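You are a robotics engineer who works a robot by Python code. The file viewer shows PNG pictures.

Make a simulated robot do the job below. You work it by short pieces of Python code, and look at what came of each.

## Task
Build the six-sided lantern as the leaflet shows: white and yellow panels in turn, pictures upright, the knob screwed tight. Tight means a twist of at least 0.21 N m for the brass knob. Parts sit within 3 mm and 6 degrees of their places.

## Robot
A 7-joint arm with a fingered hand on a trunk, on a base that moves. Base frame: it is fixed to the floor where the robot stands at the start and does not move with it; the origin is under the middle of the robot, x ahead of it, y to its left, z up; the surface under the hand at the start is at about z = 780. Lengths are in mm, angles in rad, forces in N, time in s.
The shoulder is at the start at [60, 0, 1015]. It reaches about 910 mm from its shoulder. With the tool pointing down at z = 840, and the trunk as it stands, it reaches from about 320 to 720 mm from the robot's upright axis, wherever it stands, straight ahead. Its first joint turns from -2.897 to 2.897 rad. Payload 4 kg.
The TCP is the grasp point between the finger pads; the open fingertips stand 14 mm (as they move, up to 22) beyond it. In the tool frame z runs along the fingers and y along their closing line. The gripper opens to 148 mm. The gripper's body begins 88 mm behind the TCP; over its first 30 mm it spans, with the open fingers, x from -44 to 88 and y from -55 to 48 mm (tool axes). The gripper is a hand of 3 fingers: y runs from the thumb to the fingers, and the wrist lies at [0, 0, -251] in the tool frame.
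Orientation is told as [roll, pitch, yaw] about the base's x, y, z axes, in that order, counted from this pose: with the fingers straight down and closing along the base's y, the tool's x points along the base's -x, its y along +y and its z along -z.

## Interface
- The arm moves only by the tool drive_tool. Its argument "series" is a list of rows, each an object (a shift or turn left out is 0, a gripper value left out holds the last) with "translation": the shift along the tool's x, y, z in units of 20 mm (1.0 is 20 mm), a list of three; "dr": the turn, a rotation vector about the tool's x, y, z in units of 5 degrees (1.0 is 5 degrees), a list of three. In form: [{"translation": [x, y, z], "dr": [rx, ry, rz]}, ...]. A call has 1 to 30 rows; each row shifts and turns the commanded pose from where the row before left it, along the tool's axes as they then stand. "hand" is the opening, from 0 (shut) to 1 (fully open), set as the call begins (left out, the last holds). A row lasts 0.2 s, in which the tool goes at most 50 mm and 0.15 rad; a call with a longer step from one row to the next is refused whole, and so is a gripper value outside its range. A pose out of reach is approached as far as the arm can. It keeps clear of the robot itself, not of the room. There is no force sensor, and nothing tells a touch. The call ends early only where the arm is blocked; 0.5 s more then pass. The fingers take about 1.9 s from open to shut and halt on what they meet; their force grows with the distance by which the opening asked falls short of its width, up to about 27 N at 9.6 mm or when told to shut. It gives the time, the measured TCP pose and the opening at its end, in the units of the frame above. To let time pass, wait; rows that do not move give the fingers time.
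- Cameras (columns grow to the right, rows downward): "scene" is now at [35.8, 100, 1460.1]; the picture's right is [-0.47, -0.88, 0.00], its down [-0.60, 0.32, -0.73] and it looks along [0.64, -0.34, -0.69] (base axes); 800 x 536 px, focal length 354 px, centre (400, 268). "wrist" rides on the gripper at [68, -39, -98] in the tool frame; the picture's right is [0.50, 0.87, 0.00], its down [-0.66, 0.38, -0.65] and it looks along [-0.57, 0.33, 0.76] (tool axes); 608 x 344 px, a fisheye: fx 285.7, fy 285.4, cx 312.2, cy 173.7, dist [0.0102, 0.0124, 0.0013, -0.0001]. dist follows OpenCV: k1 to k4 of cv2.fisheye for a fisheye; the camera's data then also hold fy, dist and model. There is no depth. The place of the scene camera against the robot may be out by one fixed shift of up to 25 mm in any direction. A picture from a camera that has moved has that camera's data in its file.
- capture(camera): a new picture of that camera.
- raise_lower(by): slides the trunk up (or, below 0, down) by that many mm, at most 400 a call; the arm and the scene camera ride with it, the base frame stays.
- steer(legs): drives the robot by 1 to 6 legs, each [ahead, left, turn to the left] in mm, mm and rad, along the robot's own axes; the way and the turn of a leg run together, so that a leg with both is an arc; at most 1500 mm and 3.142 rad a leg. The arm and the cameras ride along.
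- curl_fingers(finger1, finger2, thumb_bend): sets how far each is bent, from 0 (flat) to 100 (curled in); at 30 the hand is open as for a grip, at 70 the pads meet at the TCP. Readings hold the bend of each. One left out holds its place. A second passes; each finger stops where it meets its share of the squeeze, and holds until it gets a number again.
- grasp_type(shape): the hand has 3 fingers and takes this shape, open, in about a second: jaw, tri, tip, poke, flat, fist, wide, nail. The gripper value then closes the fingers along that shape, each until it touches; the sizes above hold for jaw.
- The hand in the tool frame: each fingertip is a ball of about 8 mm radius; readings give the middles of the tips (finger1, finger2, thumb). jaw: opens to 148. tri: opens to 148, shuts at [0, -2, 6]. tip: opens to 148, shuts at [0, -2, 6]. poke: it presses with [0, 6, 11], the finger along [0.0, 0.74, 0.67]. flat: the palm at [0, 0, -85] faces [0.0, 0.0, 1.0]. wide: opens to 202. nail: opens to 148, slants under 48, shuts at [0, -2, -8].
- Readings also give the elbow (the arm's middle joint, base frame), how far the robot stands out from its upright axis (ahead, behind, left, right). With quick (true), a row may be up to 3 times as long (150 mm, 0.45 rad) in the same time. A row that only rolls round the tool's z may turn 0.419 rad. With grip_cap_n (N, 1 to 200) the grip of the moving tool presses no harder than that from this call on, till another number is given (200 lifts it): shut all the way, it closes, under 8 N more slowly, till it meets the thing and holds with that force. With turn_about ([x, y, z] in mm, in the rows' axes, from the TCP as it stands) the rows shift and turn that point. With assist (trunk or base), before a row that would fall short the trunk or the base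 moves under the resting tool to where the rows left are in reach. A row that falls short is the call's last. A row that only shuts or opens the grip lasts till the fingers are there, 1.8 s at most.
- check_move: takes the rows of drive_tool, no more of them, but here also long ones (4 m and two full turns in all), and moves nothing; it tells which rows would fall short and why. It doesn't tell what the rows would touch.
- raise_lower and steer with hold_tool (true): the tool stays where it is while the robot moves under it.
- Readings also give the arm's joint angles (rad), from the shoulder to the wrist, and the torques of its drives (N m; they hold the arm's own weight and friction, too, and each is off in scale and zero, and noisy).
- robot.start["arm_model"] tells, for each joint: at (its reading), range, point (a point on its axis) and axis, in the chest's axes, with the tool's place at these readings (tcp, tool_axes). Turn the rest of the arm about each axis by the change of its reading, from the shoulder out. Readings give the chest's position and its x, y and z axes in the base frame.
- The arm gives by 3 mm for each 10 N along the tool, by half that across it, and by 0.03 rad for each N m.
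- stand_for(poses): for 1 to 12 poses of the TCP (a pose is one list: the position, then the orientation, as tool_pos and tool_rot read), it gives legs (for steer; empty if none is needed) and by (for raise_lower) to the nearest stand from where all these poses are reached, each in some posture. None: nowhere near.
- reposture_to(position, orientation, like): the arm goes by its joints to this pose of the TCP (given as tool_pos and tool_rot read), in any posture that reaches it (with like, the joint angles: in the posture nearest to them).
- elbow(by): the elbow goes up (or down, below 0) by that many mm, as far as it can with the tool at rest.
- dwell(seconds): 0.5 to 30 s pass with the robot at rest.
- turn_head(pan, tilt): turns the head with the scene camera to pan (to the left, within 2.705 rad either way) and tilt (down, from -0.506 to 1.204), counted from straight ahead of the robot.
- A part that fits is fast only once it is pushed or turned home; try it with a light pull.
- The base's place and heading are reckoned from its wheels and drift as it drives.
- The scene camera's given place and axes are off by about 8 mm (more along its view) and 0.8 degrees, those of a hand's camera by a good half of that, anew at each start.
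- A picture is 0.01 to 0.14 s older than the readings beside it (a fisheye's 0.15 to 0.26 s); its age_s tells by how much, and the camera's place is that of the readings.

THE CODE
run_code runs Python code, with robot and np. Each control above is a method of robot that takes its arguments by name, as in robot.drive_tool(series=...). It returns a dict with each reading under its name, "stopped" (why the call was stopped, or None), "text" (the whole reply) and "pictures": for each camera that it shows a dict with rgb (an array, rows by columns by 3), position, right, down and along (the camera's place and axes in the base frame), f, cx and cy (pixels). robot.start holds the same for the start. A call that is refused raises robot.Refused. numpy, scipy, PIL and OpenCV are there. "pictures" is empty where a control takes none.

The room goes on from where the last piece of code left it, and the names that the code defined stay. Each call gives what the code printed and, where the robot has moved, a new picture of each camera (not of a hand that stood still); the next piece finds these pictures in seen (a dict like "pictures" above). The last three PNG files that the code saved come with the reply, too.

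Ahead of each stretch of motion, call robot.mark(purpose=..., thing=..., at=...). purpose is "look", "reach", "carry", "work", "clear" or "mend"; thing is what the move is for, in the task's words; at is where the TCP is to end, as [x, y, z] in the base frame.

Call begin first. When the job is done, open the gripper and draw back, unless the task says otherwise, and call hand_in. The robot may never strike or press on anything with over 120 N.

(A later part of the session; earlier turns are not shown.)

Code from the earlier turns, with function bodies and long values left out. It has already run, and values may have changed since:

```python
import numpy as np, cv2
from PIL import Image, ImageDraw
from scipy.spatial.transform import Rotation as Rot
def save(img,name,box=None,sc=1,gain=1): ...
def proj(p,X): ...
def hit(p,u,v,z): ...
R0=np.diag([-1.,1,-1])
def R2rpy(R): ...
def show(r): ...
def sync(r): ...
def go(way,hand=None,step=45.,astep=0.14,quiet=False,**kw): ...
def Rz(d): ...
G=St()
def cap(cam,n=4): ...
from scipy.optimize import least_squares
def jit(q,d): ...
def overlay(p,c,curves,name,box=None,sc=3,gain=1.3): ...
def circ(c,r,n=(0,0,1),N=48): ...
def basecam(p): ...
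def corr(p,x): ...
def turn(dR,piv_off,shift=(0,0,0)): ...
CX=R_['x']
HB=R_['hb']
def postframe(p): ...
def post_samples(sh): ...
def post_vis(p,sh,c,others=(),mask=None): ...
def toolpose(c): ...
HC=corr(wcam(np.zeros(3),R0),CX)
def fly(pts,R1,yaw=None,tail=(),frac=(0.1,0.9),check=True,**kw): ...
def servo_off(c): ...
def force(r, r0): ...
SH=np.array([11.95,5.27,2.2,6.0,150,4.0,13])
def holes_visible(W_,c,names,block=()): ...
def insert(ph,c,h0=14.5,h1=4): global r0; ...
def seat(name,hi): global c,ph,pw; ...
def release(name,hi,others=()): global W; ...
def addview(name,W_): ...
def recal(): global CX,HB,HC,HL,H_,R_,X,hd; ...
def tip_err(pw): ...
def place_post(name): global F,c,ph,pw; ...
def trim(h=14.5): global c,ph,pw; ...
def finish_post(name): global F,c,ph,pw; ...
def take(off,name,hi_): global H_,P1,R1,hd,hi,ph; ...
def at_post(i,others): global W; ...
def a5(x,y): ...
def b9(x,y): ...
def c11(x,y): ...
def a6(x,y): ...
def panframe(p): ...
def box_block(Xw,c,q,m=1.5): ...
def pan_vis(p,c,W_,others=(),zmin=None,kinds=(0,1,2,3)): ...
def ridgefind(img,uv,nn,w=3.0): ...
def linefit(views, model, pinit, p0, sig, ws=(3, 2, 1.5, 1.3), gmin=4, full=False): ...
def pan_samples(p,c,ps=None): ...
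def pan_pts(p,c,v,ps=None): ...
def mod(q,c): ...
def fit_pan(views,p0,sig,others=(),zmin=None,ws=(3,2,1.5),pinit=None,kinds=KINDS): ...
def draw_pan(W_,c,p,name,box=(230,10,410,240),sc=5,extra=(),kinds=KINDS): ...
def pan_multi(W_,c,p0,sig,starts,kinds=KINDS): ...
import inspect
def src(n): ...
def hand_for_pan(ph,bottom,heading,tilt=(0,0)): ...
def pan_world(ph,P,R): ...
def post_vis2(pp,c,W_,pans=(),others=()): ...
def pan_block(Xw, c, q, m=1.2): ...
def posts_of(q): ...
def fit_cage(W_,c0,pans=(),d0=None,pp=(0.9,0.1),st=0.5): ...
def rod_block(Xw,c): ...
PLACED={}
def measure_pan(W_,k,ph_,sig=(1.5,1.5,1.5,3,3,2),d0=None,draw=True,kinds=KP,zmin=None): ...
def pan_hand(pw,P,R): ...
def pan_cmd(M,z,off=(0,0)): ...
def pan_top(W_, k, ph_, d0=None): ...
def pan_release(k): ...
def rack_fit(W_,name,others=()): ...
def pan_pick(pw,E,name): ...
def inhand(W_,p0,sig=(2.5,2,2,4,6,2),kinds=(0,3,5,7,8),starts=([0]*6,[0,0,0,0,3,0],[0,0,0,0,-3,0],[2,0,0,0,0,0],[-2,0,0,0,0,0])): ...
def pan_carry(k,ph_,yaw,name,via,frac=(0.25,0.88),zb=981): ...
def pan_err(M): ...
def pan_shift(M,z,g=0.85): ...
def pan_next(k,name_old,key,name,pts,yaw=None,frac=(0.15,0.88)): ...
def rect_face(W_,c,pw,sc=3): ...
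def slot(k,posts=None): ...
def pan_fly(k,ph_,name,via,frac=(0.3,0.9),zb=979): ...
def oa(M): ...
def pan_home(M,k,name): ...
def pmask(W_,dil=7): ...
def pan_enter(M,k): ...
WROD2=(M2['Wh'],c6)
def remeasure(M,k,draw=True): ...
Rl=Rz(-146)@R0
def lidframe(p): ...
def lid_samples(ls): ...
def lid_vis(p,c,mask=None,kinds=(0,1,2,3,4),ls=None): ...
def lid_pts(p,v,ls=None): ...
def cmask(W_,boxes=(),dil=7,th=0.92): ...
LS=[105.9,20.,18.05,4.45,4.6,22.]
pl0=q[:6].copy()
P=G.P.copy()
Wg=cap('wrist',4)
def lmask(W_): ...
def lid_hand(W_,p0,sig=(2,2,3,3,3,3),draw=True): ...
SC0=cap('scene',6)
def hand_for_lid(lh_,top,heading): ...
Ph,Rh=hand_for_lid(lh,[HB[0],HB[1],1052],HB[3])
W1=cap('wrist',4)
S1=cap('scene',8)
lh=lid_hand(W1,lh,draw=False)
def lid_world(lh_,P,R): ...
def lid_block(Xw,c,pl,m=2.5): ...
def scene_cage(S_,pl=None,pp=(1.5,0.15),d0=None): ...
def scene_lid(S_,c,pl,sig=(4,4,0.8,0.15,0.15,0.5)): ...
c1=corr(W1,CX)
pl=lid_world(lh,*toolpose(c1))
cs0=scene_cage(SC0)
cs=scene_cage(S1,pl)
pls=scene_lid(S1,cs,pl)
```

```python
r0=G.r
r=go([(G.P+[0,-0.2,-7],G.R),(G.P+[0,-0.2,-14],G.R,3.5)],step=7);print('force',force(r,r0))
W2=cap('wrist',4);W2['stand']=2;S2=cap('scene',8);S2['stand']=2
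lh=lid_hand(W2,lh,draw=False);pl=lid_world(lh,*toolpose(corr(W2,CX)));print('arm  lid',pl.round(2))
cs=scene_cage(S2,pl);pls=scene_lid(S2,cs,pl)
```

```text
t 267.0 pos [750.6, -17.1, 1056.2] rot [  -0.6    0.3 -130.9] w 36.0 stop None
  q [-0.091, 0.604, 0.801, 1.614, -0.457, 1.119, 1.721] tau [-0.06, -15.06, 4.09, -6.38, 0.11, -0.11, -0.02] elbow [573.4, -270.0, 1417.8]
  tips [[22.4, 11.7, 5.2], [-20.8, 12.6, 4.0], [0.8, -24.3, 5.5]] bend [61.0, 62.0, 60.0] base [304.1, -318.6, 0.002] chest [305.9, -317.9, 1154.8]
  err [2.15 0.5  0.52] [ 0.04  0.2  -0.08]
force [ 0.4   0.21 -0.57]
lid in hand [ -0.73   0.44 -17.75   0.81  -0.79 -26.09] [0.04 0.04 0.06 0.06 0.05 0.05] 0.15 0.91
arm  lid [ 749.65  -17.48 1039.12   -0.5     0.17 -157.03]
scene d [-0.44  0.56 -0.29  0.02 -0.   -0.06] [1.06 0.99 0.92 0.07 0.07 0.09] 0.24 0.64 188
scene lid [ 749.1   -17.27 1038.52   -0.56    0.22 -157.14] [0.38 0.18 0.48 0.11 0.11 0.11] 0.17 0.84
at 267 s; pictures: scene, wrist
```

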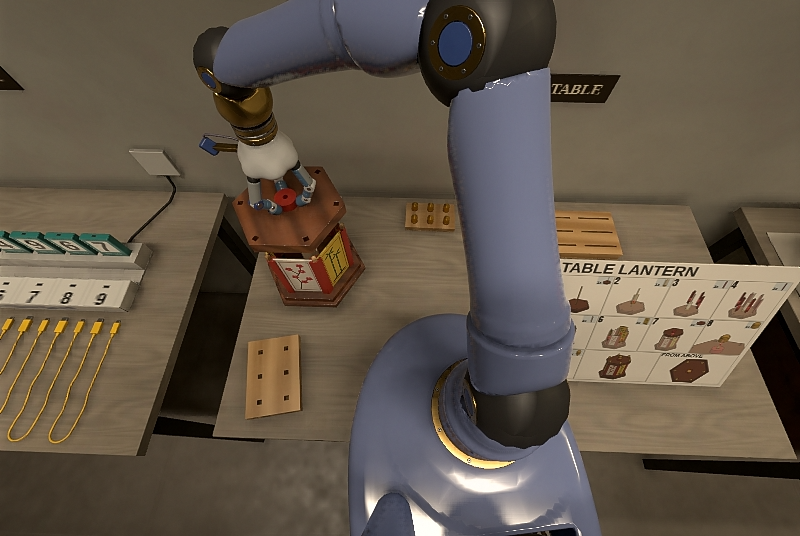

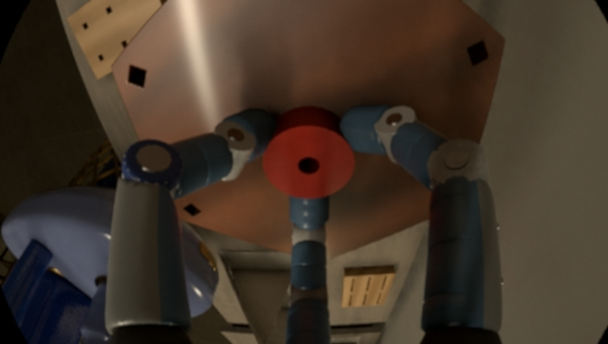

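```python
dR=Rz(-0.55)@Rot.from_rotvec(np.radians([0.35,-0.12,0])).as_matrix()
P,R=turn(dR,[0,0,-28],[-0.2,-0.3,-39.5]);r0=G.r
r=go([(P,R)],step=10);print('force',force(r,r0))
W3=cap('wrist',4);W3['stand']=2;S3=cap('scene',8);S3['stand']=2
lh=lid_hand(W3,lh,draw=False);pl=lid_world(lh,*toolpose(corr(W3,CX)));print('arm  lid',pl.round(2))
cs=scene_cage(S3,pl);pls=scene_lid(S3,cs,pl)
save(S3['rgb'],'s.png',(220,150,380,315),6,1.3)
```

```text
t 268.3 pos [749.7, -19.6, 1016.5] rot [  -0.5    0.9 -131.4] w 35.7 stop None
  q [-0.093, 0.653, 0.785, 1.681, -0.518, 1.014, 1.775] tau [-0.37, -15.21, 3.74, -5.9, 0.0, 0.0, 0.02] elbow [584.7, -272.3, 1404.7]
  tips [[22.4, 11.7, 5.2], [-20.8, 12.6, 4.0], [0.8, -24.3, 5.5]] bend [61.0, 62.0, 60.0] base [304.1, -318.6, 0.002] chest [305.8, -317.9, 1154.5]
  err [ 1.51 -1.53  0.33] [ 0.09 -0.18 -0.04]
force [ 1.2   0.99 -0.49]
lid in hand [ -0.72   0.36 -17.9    0.38  -0.26 -26.51] [0.05 0.05 0.06 0.07 0.05 0.05] 0.18 0.78
arm  lid [ 749.51  -19.21  998.95    0.51   -0.35 -157.92]
scene d [-0.12  0.68 -0.1   0.01  0.02 -0.07] [1.18 1.09 1.25 0.09 0.08 0.11] 0.19 0.85 95
scene lid [ 749.23  -18.1   998.88    0.44   -0.36 -158.  ] [0.37 0.17 0.5  0.11 0.12 0.11] 0.18 0.84
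at 268 s; pictures: scene, wrist, s.png
```

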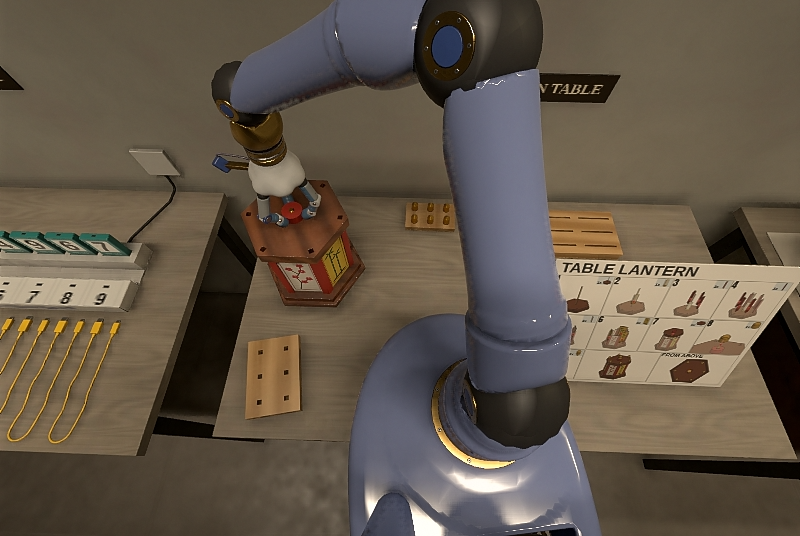

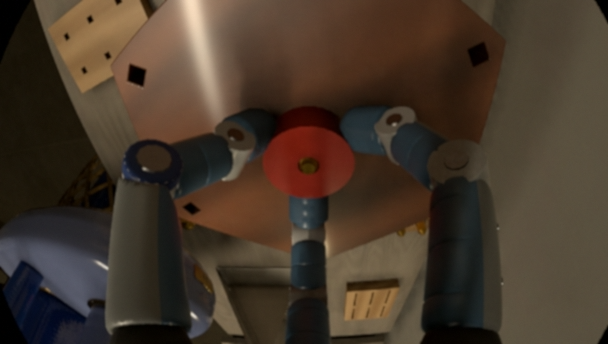

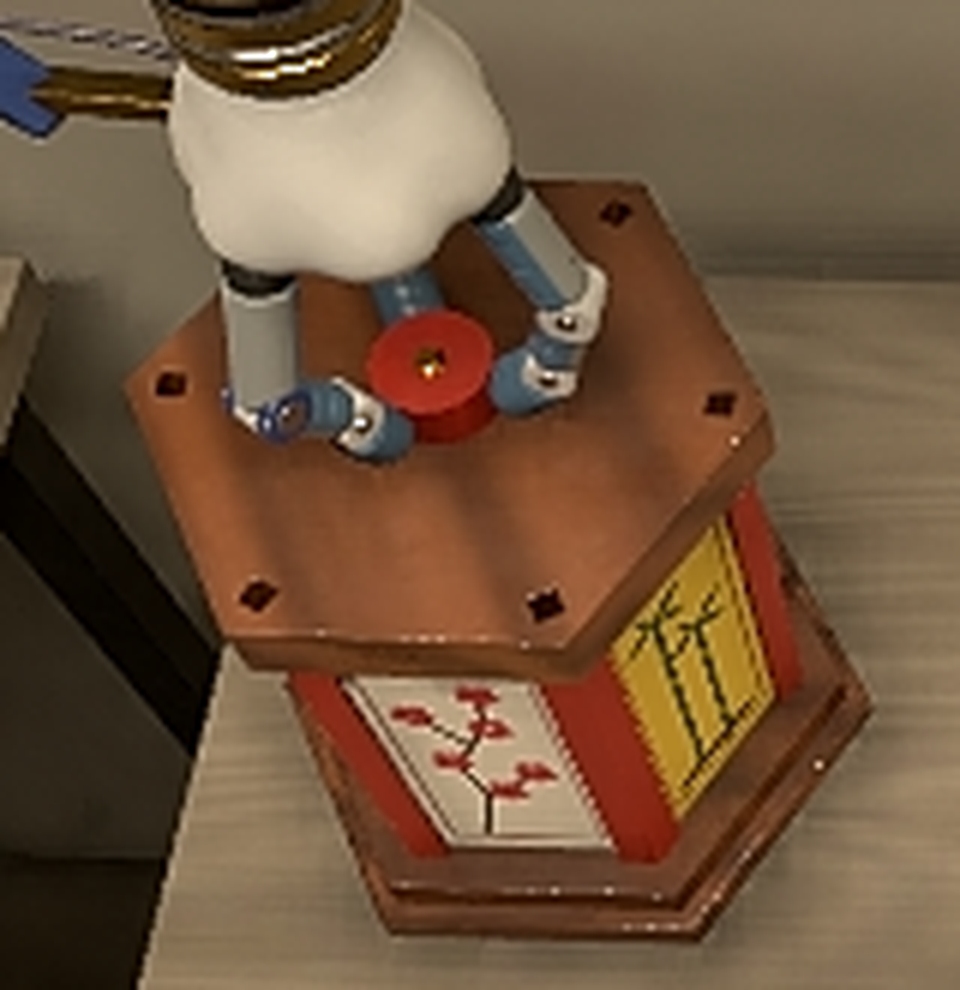

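```python
robot.mark(purpose='work',thing='lid',at=[749.,-17.7,1000.])
r0=G.r;P,R=turn(Rz(0.15),[0,0,0],[-0.2,0.6,-9])
r=go([(P,R)],step=3);f=force(r,r0);print('force',f)
if f[2]<5:
    r=go([(G.P+[0,0,-7.5],G.R)],step=4);print('force',force(r,r0))
W3=cap('wrist',4);W3['stand']=2;S3=cap('scene',8);S3['stand']=2
lh=lid_hand(W3,lh,draw=False);pl=lid_world(lh,*toolpose(corr(W3,CX)));print('arm  lid',pl.round(2))
cs=scene_cage(S3,pl);pls=scene_lid(S3,cs,pl)
save(S3['rgb'],'s.png',(220,150,380,315),6,1.3)
```

```text
t 269.5 pos [748.6, -17.0, 1007.3] rot [  -0.5    0.9 -131.4] w 35.7 stop None
  q [-0.106, 0.667, 0.773, 1.684, -0.529, 0.997, 1.784] tau [-0.86, -15.56, 4.43, -6.01, 0.21, -0.32, 0.01] elbow [590.8, -269.0, 1405.3]
  tips [[22.4, 11.7, 5.2], [-20.8, 12.6, 4.0], [0.8, -24.3, 5.5]] bend [61.0, 62.0, 60.0] base [304.1, -318.6, 0.002] chest [306.0, -318.0, 1154.5]
  err [0.61 0.47 0.13] [ 0.09 -0.18 -0.19]
force [ 0.85 -0.69 -1.15]
t 270.0 pos [749.3, -18.3, 1004.5] rot [  -0.5    1.  -131.4] w 35.8 stop None
  q [-0.108, 0.672, 0.768, 1.684, -0.531, 0.99, 1.785] tau [-1.02, -9.4, 1.99, -3.05, 0.13, -0.44, -0.07] elbow [592.2, -266.6, 1401.2]
  tips [[22.4, 11.7, 5.2], [-19.9, 10.6, 5.1], [0.8, -24.3, 5.5]] bend [61.0, 62.0, 60.0] base [304.1, -318.6, 0.002] chest [305.9, -318.5, 1155.1]
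  err [ 1.31 -0.83  4.83] [ 0.17 -0.26 -0.19]
force [-1.33 -2.52 14.66]
lid in hand [ -0.67   0.33 -17.51   0.35  -0.85 -26.45] [0.05 0.05 0.05 0.06 0.05 0.05] 0.13 0.84
arm  lid [ 749.07  -18.26  987.43    0.21    0.01 -157.86]
scene d [-0.13  0.72 -0.17  0.02  0.03 -0.08] [1.19 1.12 1.26 0.09 0.08 0.11] 0.16 0.82 90
scene lid [ 749.41  -16.56  987.32    0.07   -0.03 -157.85] [0.37 0.18 0.51 0.11 0.12 0.11] 0.16 0.8
at 270 s; pictures: scene, wrist, s.png
```

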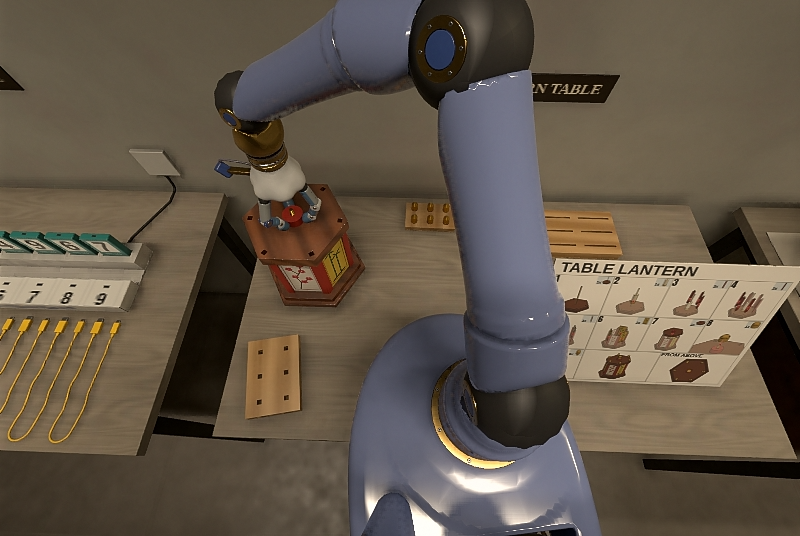

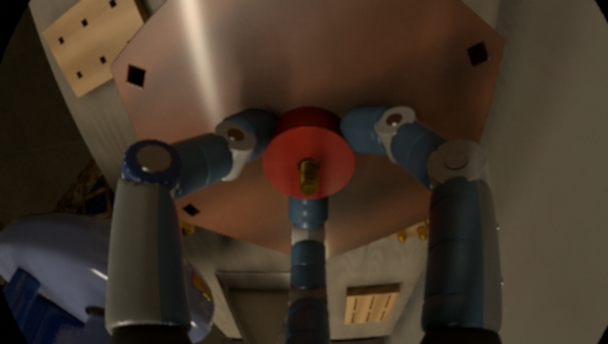

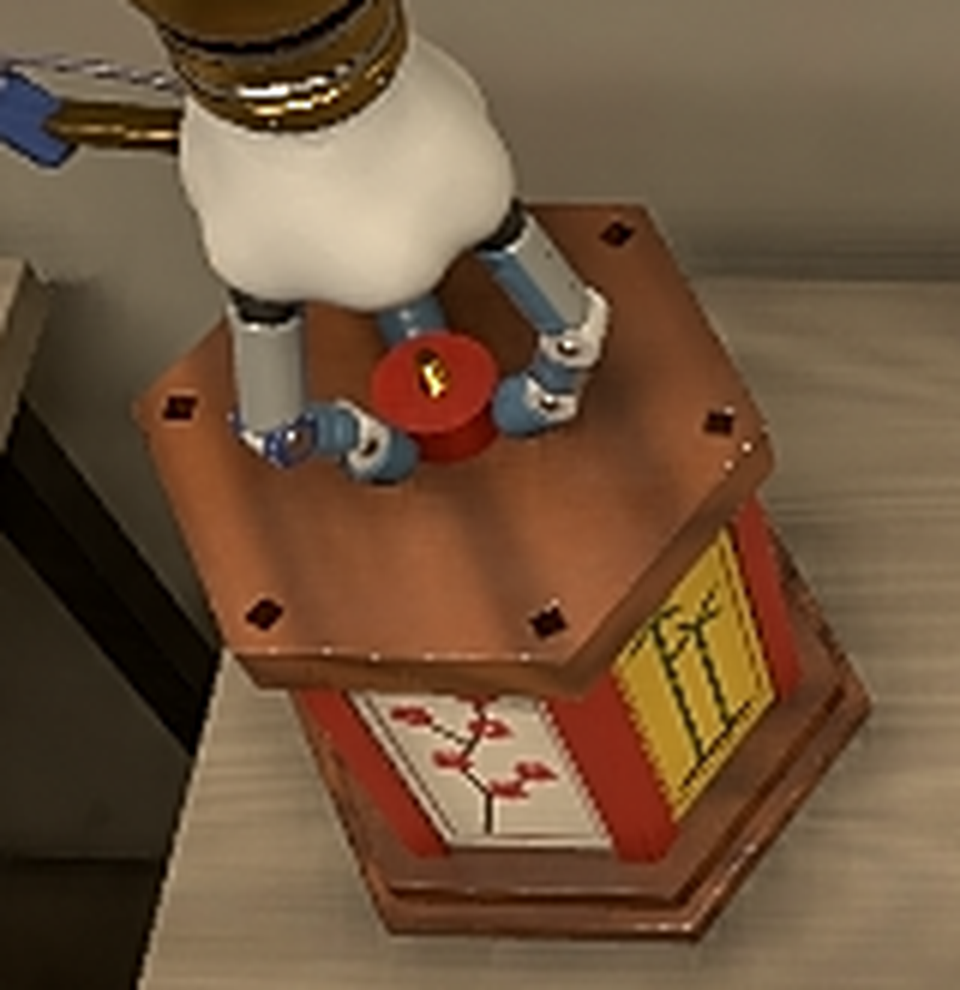

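```python
def fitT(S_,pl_,T0):
    cs=scene_cage(S_,pl_);p=scene_lid(S_,cs,pl_);v=lid_vis(p,cs,None,(1,))
    for t0 in T0:
        q,sd,e,n=linefit([(S_['rgb'],cs)],lambda q,c:lid_pts(p,v,[*LS[:5],q[0]]),[t0],[t0],[5],(2,1.5,1.2),gmin=6);print(t0,q,sd,e,n)
    return cs,p
csa,pa=fitT(S1,np.array([749.03,-16.84,1051.66,-0.59,0.26,-157.12]),(22,24,26))
csb,pb=fitT(S3,pls,(22,24,26))
def hexz(p,z,R=None):
    O,F=lidframe(p);return O+np.array([[ (R or LS[0])*np.cos(a),(R or LS[0])*np.sin(a),z] for a in np.radians(60*np.arange(7))])@F.T
a=overlay(S1,csa,[hexz(pa,0),(hexz(pa,-22),(0,255,255)),(hexz(pa,-26),(255,0,255))],None,(240,215,350,260),10,1.4)
b=overlay(S1,csa,[],None,(240,215,350,260),10,1.4)
Image.fromarray(np.vstack([np.array(a),np.array(b)])).save('o.png')
save(W3['rgb'],'w.png',(250,95,370,215),8,1.6)
```

```text
scene d [-0.55  0.19 -0.63  0.04 -0.01 -0.02] [1.03 0.98 0.88 0.07 0.07 0.09] 0.2 0.68 192
scene lid [ 749.37  -16.71 1051.27   -0.65    0.28 -157.14] [0.38 0.17 0.46 0.1  0.11 0.1 ] 0.15 0.86
22 [25.04] [0.3] 0.11 0.89
24 [25.05] [0.3] 0.12 0.89
26 [25.05] [0.3] 0.13 0.89
scene d [-0.13  0.72 -0.17  0.02  0.03 -0.08] [1.19 1.12 1.26 0.09 0.08 0.11] 0.16 0.82 90
scene lid [ 749.45  -16.54  987.26   -0.01   -0.06 -157.89] [0.37 0.18 0.51 0.11 0.12 0.11] 0.15 0.8
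22 [24.28] [0.4] 0.17 0.71
24 [24.32] [0.4] 0.17 0.75
26 [24.35] [0.41] 0.18 0.71
at 270 s; pictures: o.png, w.png
```

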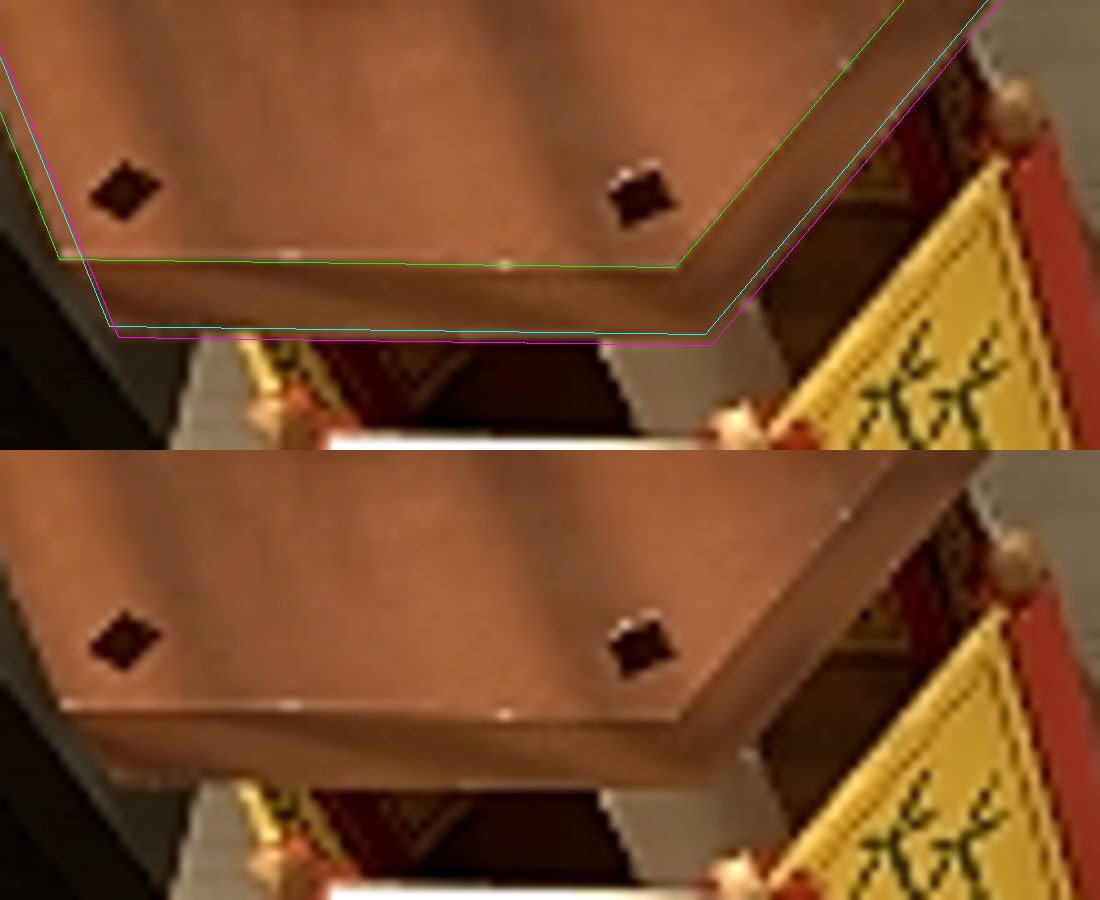

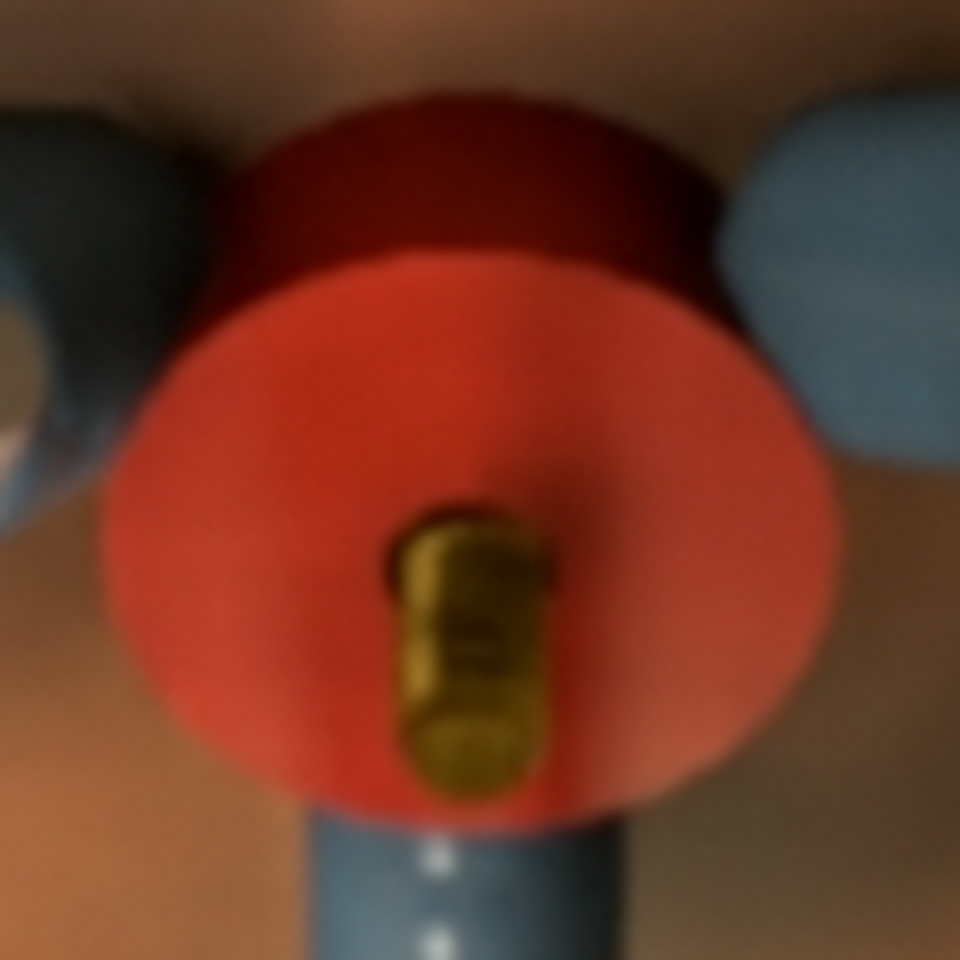

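```python
LS[5]=25.
# knob from an earlier wrist picture
for W_,c in ((WROD2[0],WROD2[1]),): pass
Rk=Rz(45)@R0
robot.mark(purpose='clear',thing='lid',at=[749.,-18.,1060.])
r=go([(G.P+[0,0,4.3],G.R)],quiet=True)
P=G.P.copy();r=go([(P,G.R),(P+[0,0,4],G.R),(P+[0,0,25],G.R)],hand=0.45,quiet=True)
robot.mark(purpose='reach',thing='brass knob',at=[457.,-278.,805.])
r=fly([P+[-3,-8,58],(712,-130,1062),(662,-262,1010),(650,-278,930)],Rk,yaw=176,frac=(0.08,0.95))
S4=cap('scene',8);S4['stand']=2
save(S4['rgb'],'s.png',(220,150,380,315),6,1.3)
```

```text
t 278.8 pos [649.7, -279.8, 929.8] rot [ 0.2 -0.2 44.8] w 67.6 stop None
  q [1.031, 0.923, 1.389, 2.47, -1.244, 0.969, -1.075] tau [-0.69, -9.17, 4.67, -2.49, -0.01, -0.08, 0.0] elbow [537.6, -531.4, 1351.9]
  tips [[37.0, 20.4, 5.5], [-36.5, 20.9, 6.0], [0.4, -42.2, 6.1]] bend [52.0, 52.0, 52.0] base [304.1, -318.6, 0.002] chest [305.6, -318.5, 1154.6]
  err [-0.3 -1.8 -0.2] [ 0.28  0.04 -0.19]
at 279 s; pictures: scene, wrist, s.png
```

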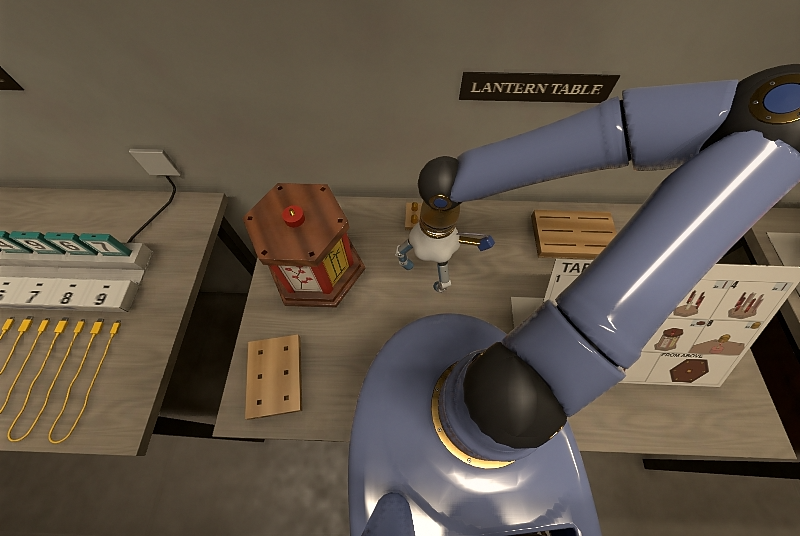

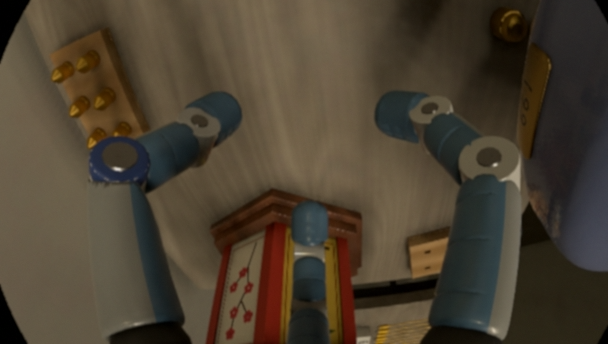

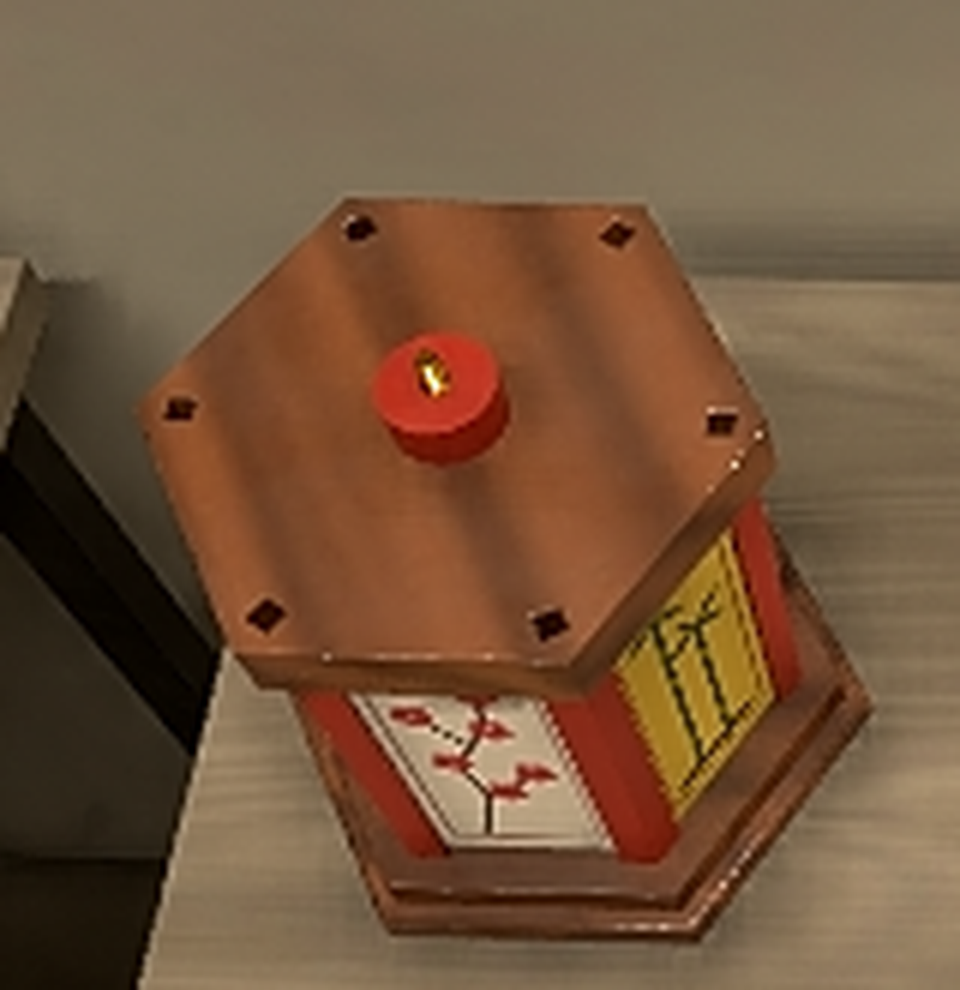

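```python
WK0=cap('wrist',8);WK0['stand']=2;ck0=corr(WK0,CX)
a=np.array(overlay(WK0,ck0,[],None,(475,0,545,60),9,2.5));b=np.array(overlay(WK0,ck0,[],None,(40,20,150,155),4,1.8))
Image.fromarray(np.hstack([a,b])).save('o.png')
print(hit(ck0,511,25,795),hit(ck0,511,25,805))
cs=scene_cage(S4,pls);G_r=G.r
def scene_lid0(S_,c,pl,sig=(4,4,1,0.3,0.3,1),mask=None):
    p=np.array(pl,float)
    for ws in ((3,2),(1.3,1.2)):
        c['v']=lid_vis(p,c,mask,(0,1,2,3));p,sd,e,n=linefit([(S_['rgb'],c)],lambda q,c:lid_pts(q,c['v']),p,pl,sig,ws,gmin=8)
    print('scene lid',p.round(2),sd.round(2),e,n);return p
LIDS=scene_lid0(S4,cs,[749.1,-17.5,987.3,0,0,-157.8])
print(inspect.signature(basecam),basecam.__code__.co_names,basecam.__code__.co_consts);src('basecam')
```

```text
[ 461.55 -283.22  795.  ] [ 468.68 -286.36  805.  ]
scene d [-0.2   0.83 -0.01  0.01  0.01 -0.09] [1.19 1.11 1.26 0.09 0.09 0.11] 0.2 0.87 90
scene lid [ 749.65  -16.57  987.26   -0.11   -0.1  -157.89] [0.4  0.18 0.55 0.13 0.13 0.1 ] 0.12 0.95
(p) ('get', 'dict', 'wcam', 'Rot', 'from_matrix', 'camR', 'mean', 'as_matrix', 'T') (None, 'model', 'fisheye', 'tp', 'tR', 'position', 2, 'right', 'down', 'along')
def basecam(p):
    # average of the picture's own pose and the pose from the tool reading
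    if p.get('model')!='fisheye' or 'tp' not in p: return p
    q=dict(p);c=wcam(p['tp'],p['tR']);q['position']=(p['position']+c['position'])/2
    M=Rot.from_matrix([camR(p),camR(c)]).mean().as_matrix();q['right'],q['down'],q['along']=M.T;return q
at 279 s; pictures: o.png
```

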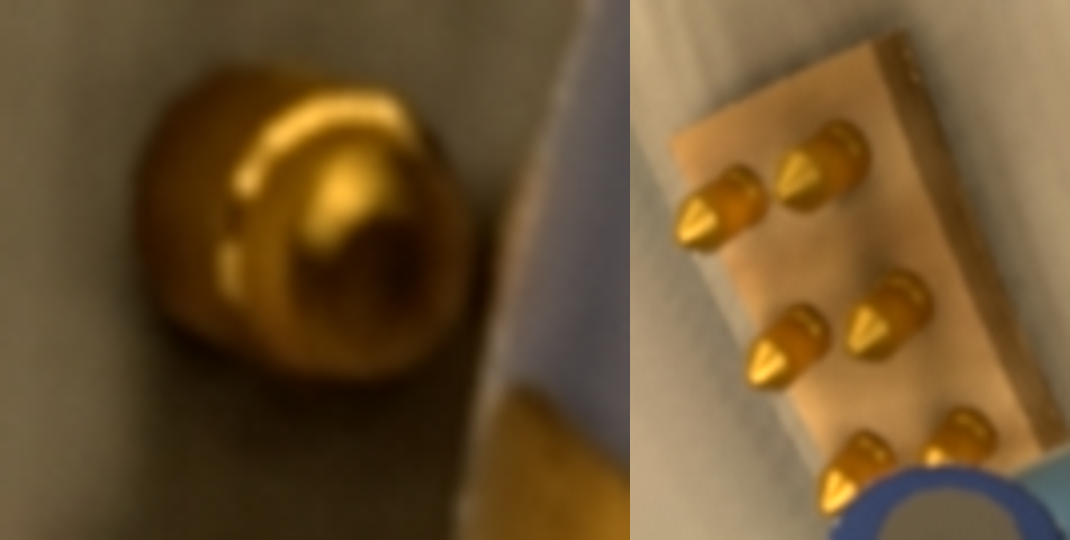

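```python
r=robot.steer(legs=[[-192,0,0]]);sync(r);show(r)
WK1=cap('wrist',8);WK1['stand']=3;SK1=cap('scene',6);SK1['stand']=3
ck1=corr(WK1,CX);save(WK1['rgb'],'w.png',(262,10,362,110),9,1.8)
```

```text
t 280.4 pos [457.6, -277.5, 927.8] rot [ 0.2 -0.2 44.8] w 67.6 stop None
  q [1.028, 0.923, 1.388, 2.468, -1.248, 0.969, -1.072] tau [-0.52, -9.01, 4.76, -2.22, 0.13, 0.11, -0.06] elbow [345.9, -531.5, 1353.7]
  tips [[37.0, 20.4, 5.5], [-36.5, 20.9, 6.0], [0.4, -42.2, 6.1]] bend [52.0, 52.0, 52.0] base [113.6, -316.8, 0.01] chest [113.7, -318.8, 1154.9]
at 280 s; pictures: scene, wrist, w.png
```

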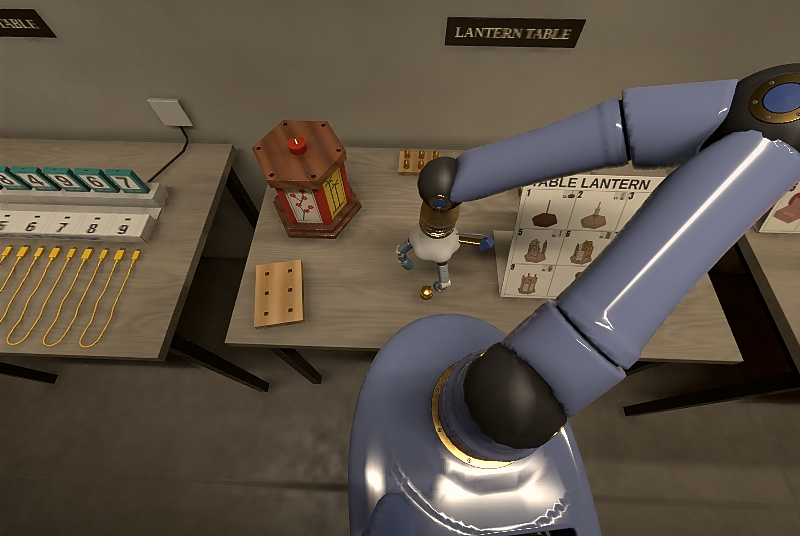

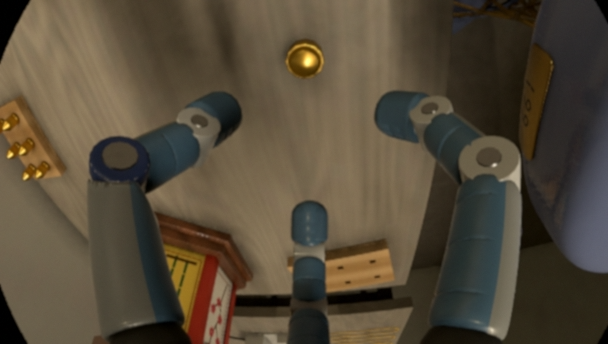

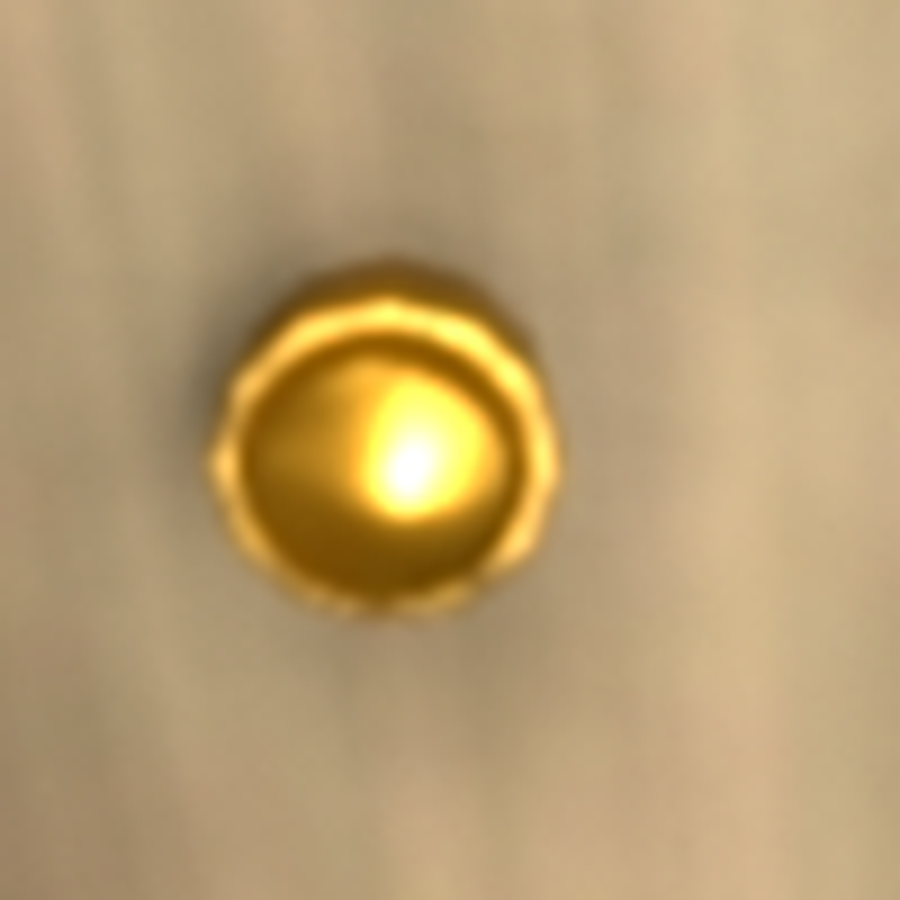

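```python
k0=hit(ck1,304.3,60.4,797);print(k0,np.linalg.norm(hit(ck1,285.3,61.5,797)-hit(ck1,324,61.5,797)))
G.R=Rk.copy() if np.degrees(Rot.from_matrix(G.R@Rk.T).magnitude())<0.01 else G.R
r=go([(np.array([k0[0],k0[1],880.]),Rk),(np.array([k0[0],k0[1],838.]),Rk)],step=30,hand=0.38)
WK2=cap('wrist',8);WK2['stand']=3;ck2=corr(WK2,CX);u=proj(ck2,k0);print(u)
save(WK2['rgb'],'w.png',(int(u[0])-55,int(u[1])-55,int(u[0])+55,int(u[1])+55),8,1.8)
```

```text
[ 460.09 -281.43  797.  ] 31.75107244648224
t 281.6 pos [459.5, -281.3, 838.0] rot [ 0.2 -0.2 44.8] w 54.4 stop None
  q [0.85, 1.077, 1.052, 2.442, -1.607, 0.867, -0.876] tau [0.09, -11.36, 5.1, -0.17, -0.04, 0.06, 0.01] elbow [401.9, -524.2, 1299.0]
  tips [[31.6, 18.7, 5.7], [-31.2, 18.3, 6.3], [0.0, -36.4, 5.8]] bend [55.0, 55.0, 55.0] base [114.0, -316.7, 0.01] chest [113.7, -317.6, 1155.5]
  err [-0.59  0.13  0.  ] [ 0.28  0.04 -0.19]
[305.74 117.7 ]
at 282 s; pictures: scene, wrist, w.png
```

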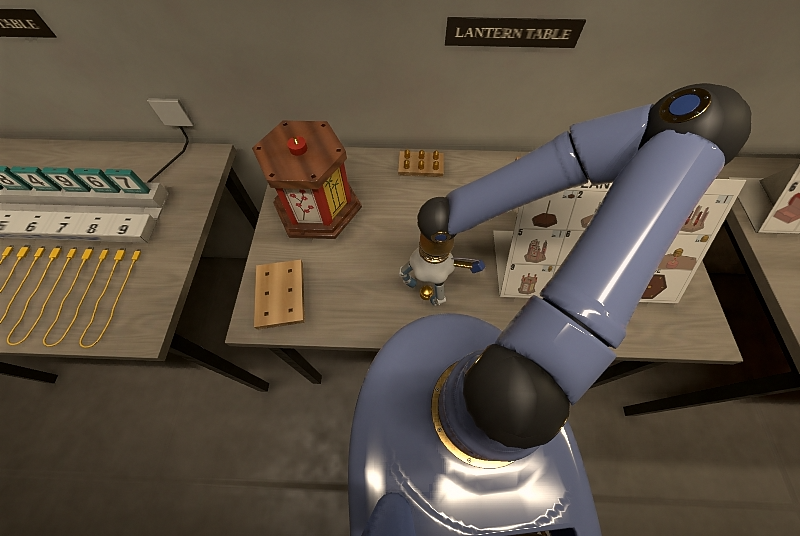

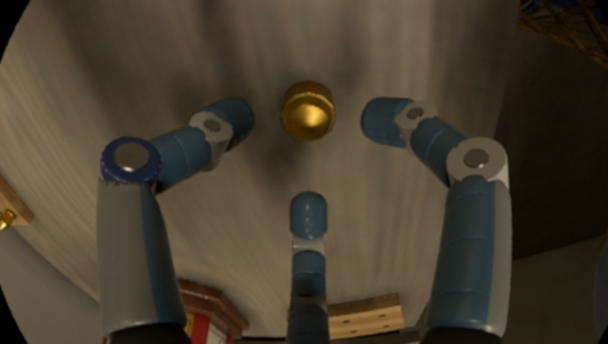

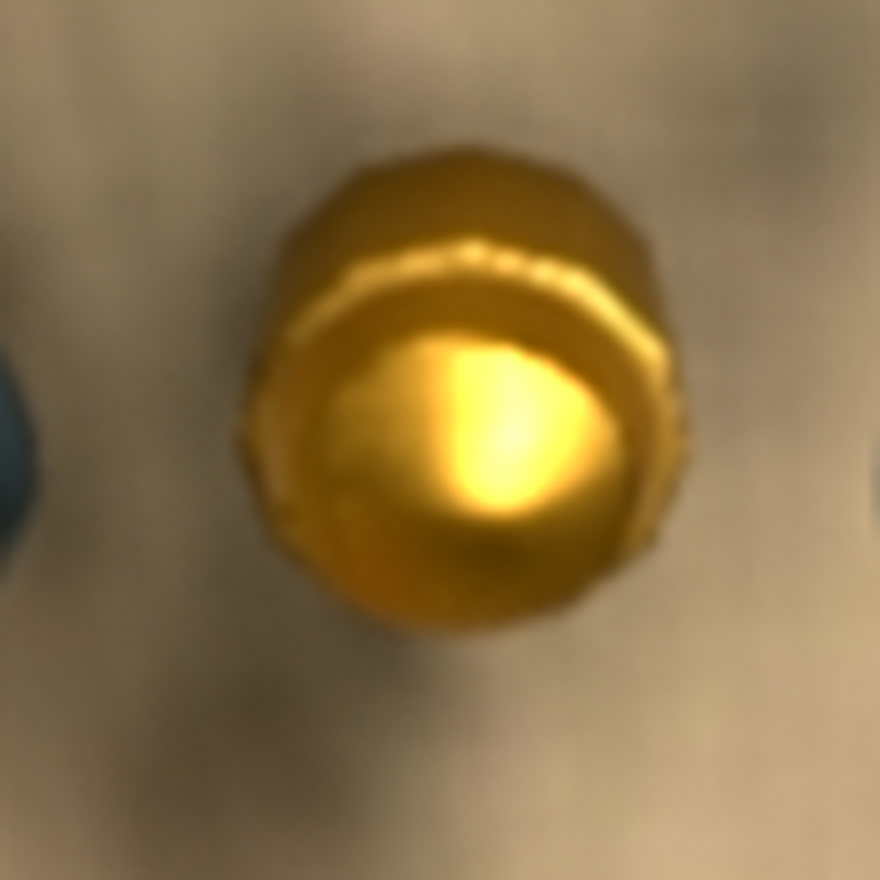

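```python
KS=[16.,18.]  # corner radius, prism height
def kn_samples(ks):
    A=[];T=[];K=[];u=lambda a:np.array([np.cos(np.radians(a)),np.sin(np.radians(a))])
    for i in range(12):
        a,b=ks[0]*u(30*i),ks[0]*u(30*i+30)
        for t in (.25,.5,.75):
            for z,k in ((0,0),(ks[1],1)): A.append([*(a+t*(b-a)),z]);T.append([*((b-a)/np.linalg.norm(b-a)),0]);K.append(k)
    return np.array(A),np.array(T),np.array(K)
def kn_vis(p,c,mask=None,ks=None,near_top=False):
    ks=KS if ks is None else ks;O,F=lidframe(p);A,T,K=kn_samples(ks);Cm=F.T@(c['position']-O);N=np.stack([T[:,1],-T[:,0],0*T[:,0]],1)
    D=Cm-A;Dh=D[:,:2]/np.linalg.norm(D[:,:2],axis=1)[:,None];face=(Dh*N[:,:2]).sum(1)
    v=((K==0)&(face>0.15))|((K==1)&(face<-0.05)&(face>-0.75))
    if near_top: v|=(K==1)&(face>0.1)
    uv=proj(c,O+A@F.T)
    if mask is not None: v&=~mask[np.clip(uv[:,1].round().astype(int),0,mask.shape[0]-1),np.clip(uv[:,0].round().astype(int),0,mask.shape[1]-1)]
    return v
def kn_pts(p,v,ks=None):
    O,F=lidframe(p);A,T,K=kn_samples(KS if ks is None else ks);return O+A[v]@F.T,T[v]@F.T,np.zeros(v.sum(),bool)
az=np.degrees(np.arctan2(*(ck2['position'][:2]-k0[:2])[::-1]))
best=None
for h0 in (14,17,20):
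  for dx in (-2,0,2):
    d=np.array([np.cos(np.radians(az)),np.sin(np.radians(az))])*dx
    p0=np.array([k0[0]+d[0]+.5,k0[1]+d[1],778,0,0,az,16,h0])
    for c in (ck1,ck2): c['v']=kn_vis(p0[:6],c,None,p0[6:])
    o=linefit([(WK1['rgb'],ck1),(WK2['rgb'],ck2)],lambda q,c:kn_pts(q[:6],c['v'],q[6:]),p0,p0,[3,3,1,.01,.01,8,2,5],(4,3,2,1.5,1.3))
    print(o[0].round(2),o[2:])
    if best is None or o[3]>best[3]: best=o
kq=best[0];print(kq.round(2),best[1].round(2))
ims=[]
for W_,c,bx in ((WK1,ck1,(270,26,340,96)),(WK2,ck2,(271,75,341,145)),(WK0,ck0,(475,0,545,70))):
    A=kn_pts(kq[:6],kn_vis(kq[:6],c,None,kq[6:],True),kq[6:])[0];ims.append(np.array(overlay(W_,c,[[a] for a in A],None,bx,7,1.8)))
Image.fromarray(np.hstack(ims)).save('o.png');print(servo_off(ck2)[0])
```

```text
[ 459.83 -281.29  776.91   -0.     -0.   -107.73   14.63   16.88] (0.2, 0.72)
[ 459.76 -281.84  777.22    0.     -0.   -107.87   14.21   18.86] (0.28, 0.72)
[ 459.75 -281.88  777.27   -0.     -0.   -108.29   14.2    18.79] (0.3, 0.75)
[ 459.76 -281.76  777.07    0.     -0.   -108.06   14.26   18.66] (0.29, 0.72)
[ 459.14 -281.33  777.29    0.     -0.   -105.69   14.7    23.71] (0.4, 0.5)
[ 459.72 -281.97  777.24    0.     -0.   -108.07   14.12   19.31] (0.28, 0.75)
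[ 459.71 -281.93  777.06    0.     -0.   -107.89   14.09   19.69] (0.26, 0.75)
[ 459.14 -281.41  777.12   -0.     -0.   -105.89   14.55   24.58] (0.31, 0.53)
[ 459.73 -282.1   777.21    0.     -0.   -107.32   13.98   20.21] (0.33, 0.72)
[ 459.75 -281.88  777.27   -0.     -0.   -108.29   14.2    18.79] [0.14 0.42 0.76 0.01 0.01 2.29 0.3  1.74]
[-1.05  0.21  0.95]
at 282 s; pictures: o.png
```

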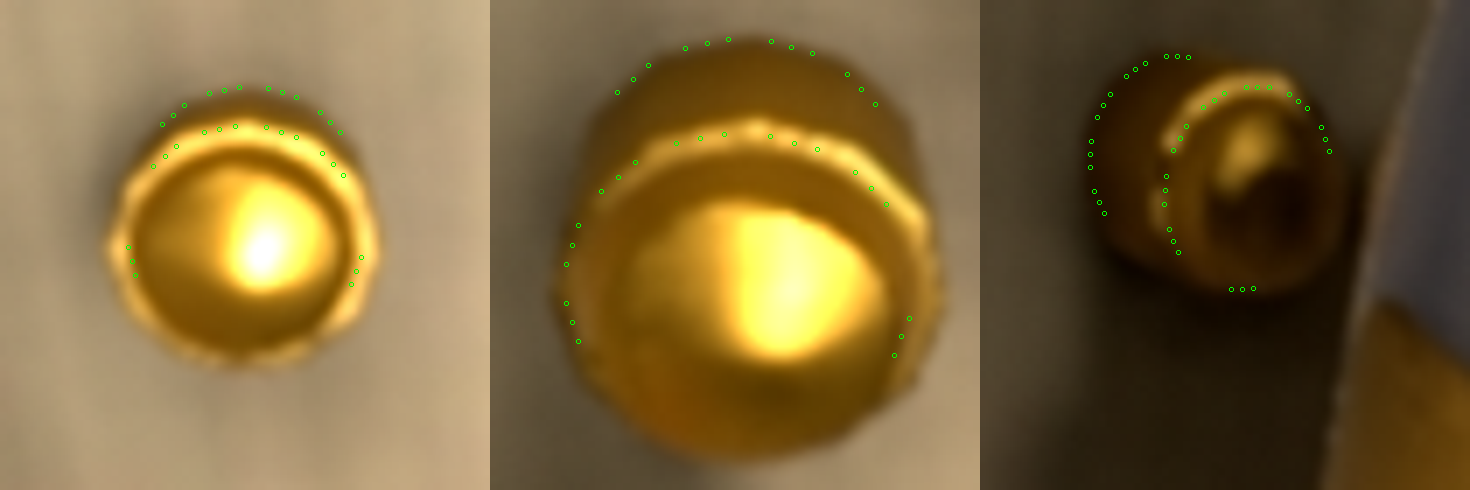

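```python
ob=[(ck2,(250,62),8,[(1,-3,236,440),(1,3,690,442),(1,0,472,241),(1,4,661,541),(1,5,575,604),(0,0,470,145),(0,1,578,173),(0,2,649,244),(0,-1,362,167),(0,-2,288,238)]),
    (ck1,(262,10),9,[(1,-3,208,463),(1,3,562,470),(1,0,388,293),(1,1,476,317),(1,-1,303,313),(1,4,535,555),(0,0,388,256)])]
def rs(q,sg):
    out=[]
    for j,(c,o,s,L) in enumerate(ob):
        for top,i,u,v in L:
            a=np.radians(q[3]+sg*30*i);Xw=np.array([q[0]+q[4]*np.cos(a),q[1]+q[4]*np.sin(a),q[2]+top*q[5]])+(q[6:9] if j else 0)
            out+=list((proj(c,Xw)-(np.array(o)+np.array([u,v])/s-0.5))/0.3)
    return np.r_[out,(q[2]-778)/1.0,q[6:9]/0.7]
for sg in (1,-1):
    o=least_squares(rs,[460,-281,778,-105,15.5,17,0,0,0],args=(sg,));print(sg,o.x.round(2),round(o.cost,1),np.sqrt(np.diag(np.linalg.inv(o.jac.T@o.jac))).round(2))
    if o.cost<100: kv=o.x
```

```text
1 [ 452.87 -295.14  778.39 -138.06   -6.19   44.44   -0.24   -1.12   -0.28] 29331.2 [0.11 0.39 0.95 0.46 0.06 0.33 0.12 0.27 0.66]
-1 [ 459.4  -279.86  777.03 -106.29   16.08   16.56    1.02   -0.29    0.88] 34.3 [0.15 0.47 0.94 0.2  0.11 0.27 0.12 0.25 0.64]
at 282 s; pictures: none, as the robot has not moved
```

```python
def ballcurve(c,Xc,r):
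    d=Xc-c['position'];L=np.linalg.norm(d);d/=L;return circ(Xc-d*r*r/L,r*np.sqrt(1-(r/L)**2),d)
cv=[]
for t in G.r['fingertips']:
    Xc=R0@np.array(t);cv+=[ballcurve(HC,Xc,8),(ballcurve(HC,Xc+[0,0,-4],8),(255,255,0))]
overlay(WK2,HC,cv,'o.png',(180,80,440,260),5,2.0);None
```

```text
at 282 s; pictures: o.png
```

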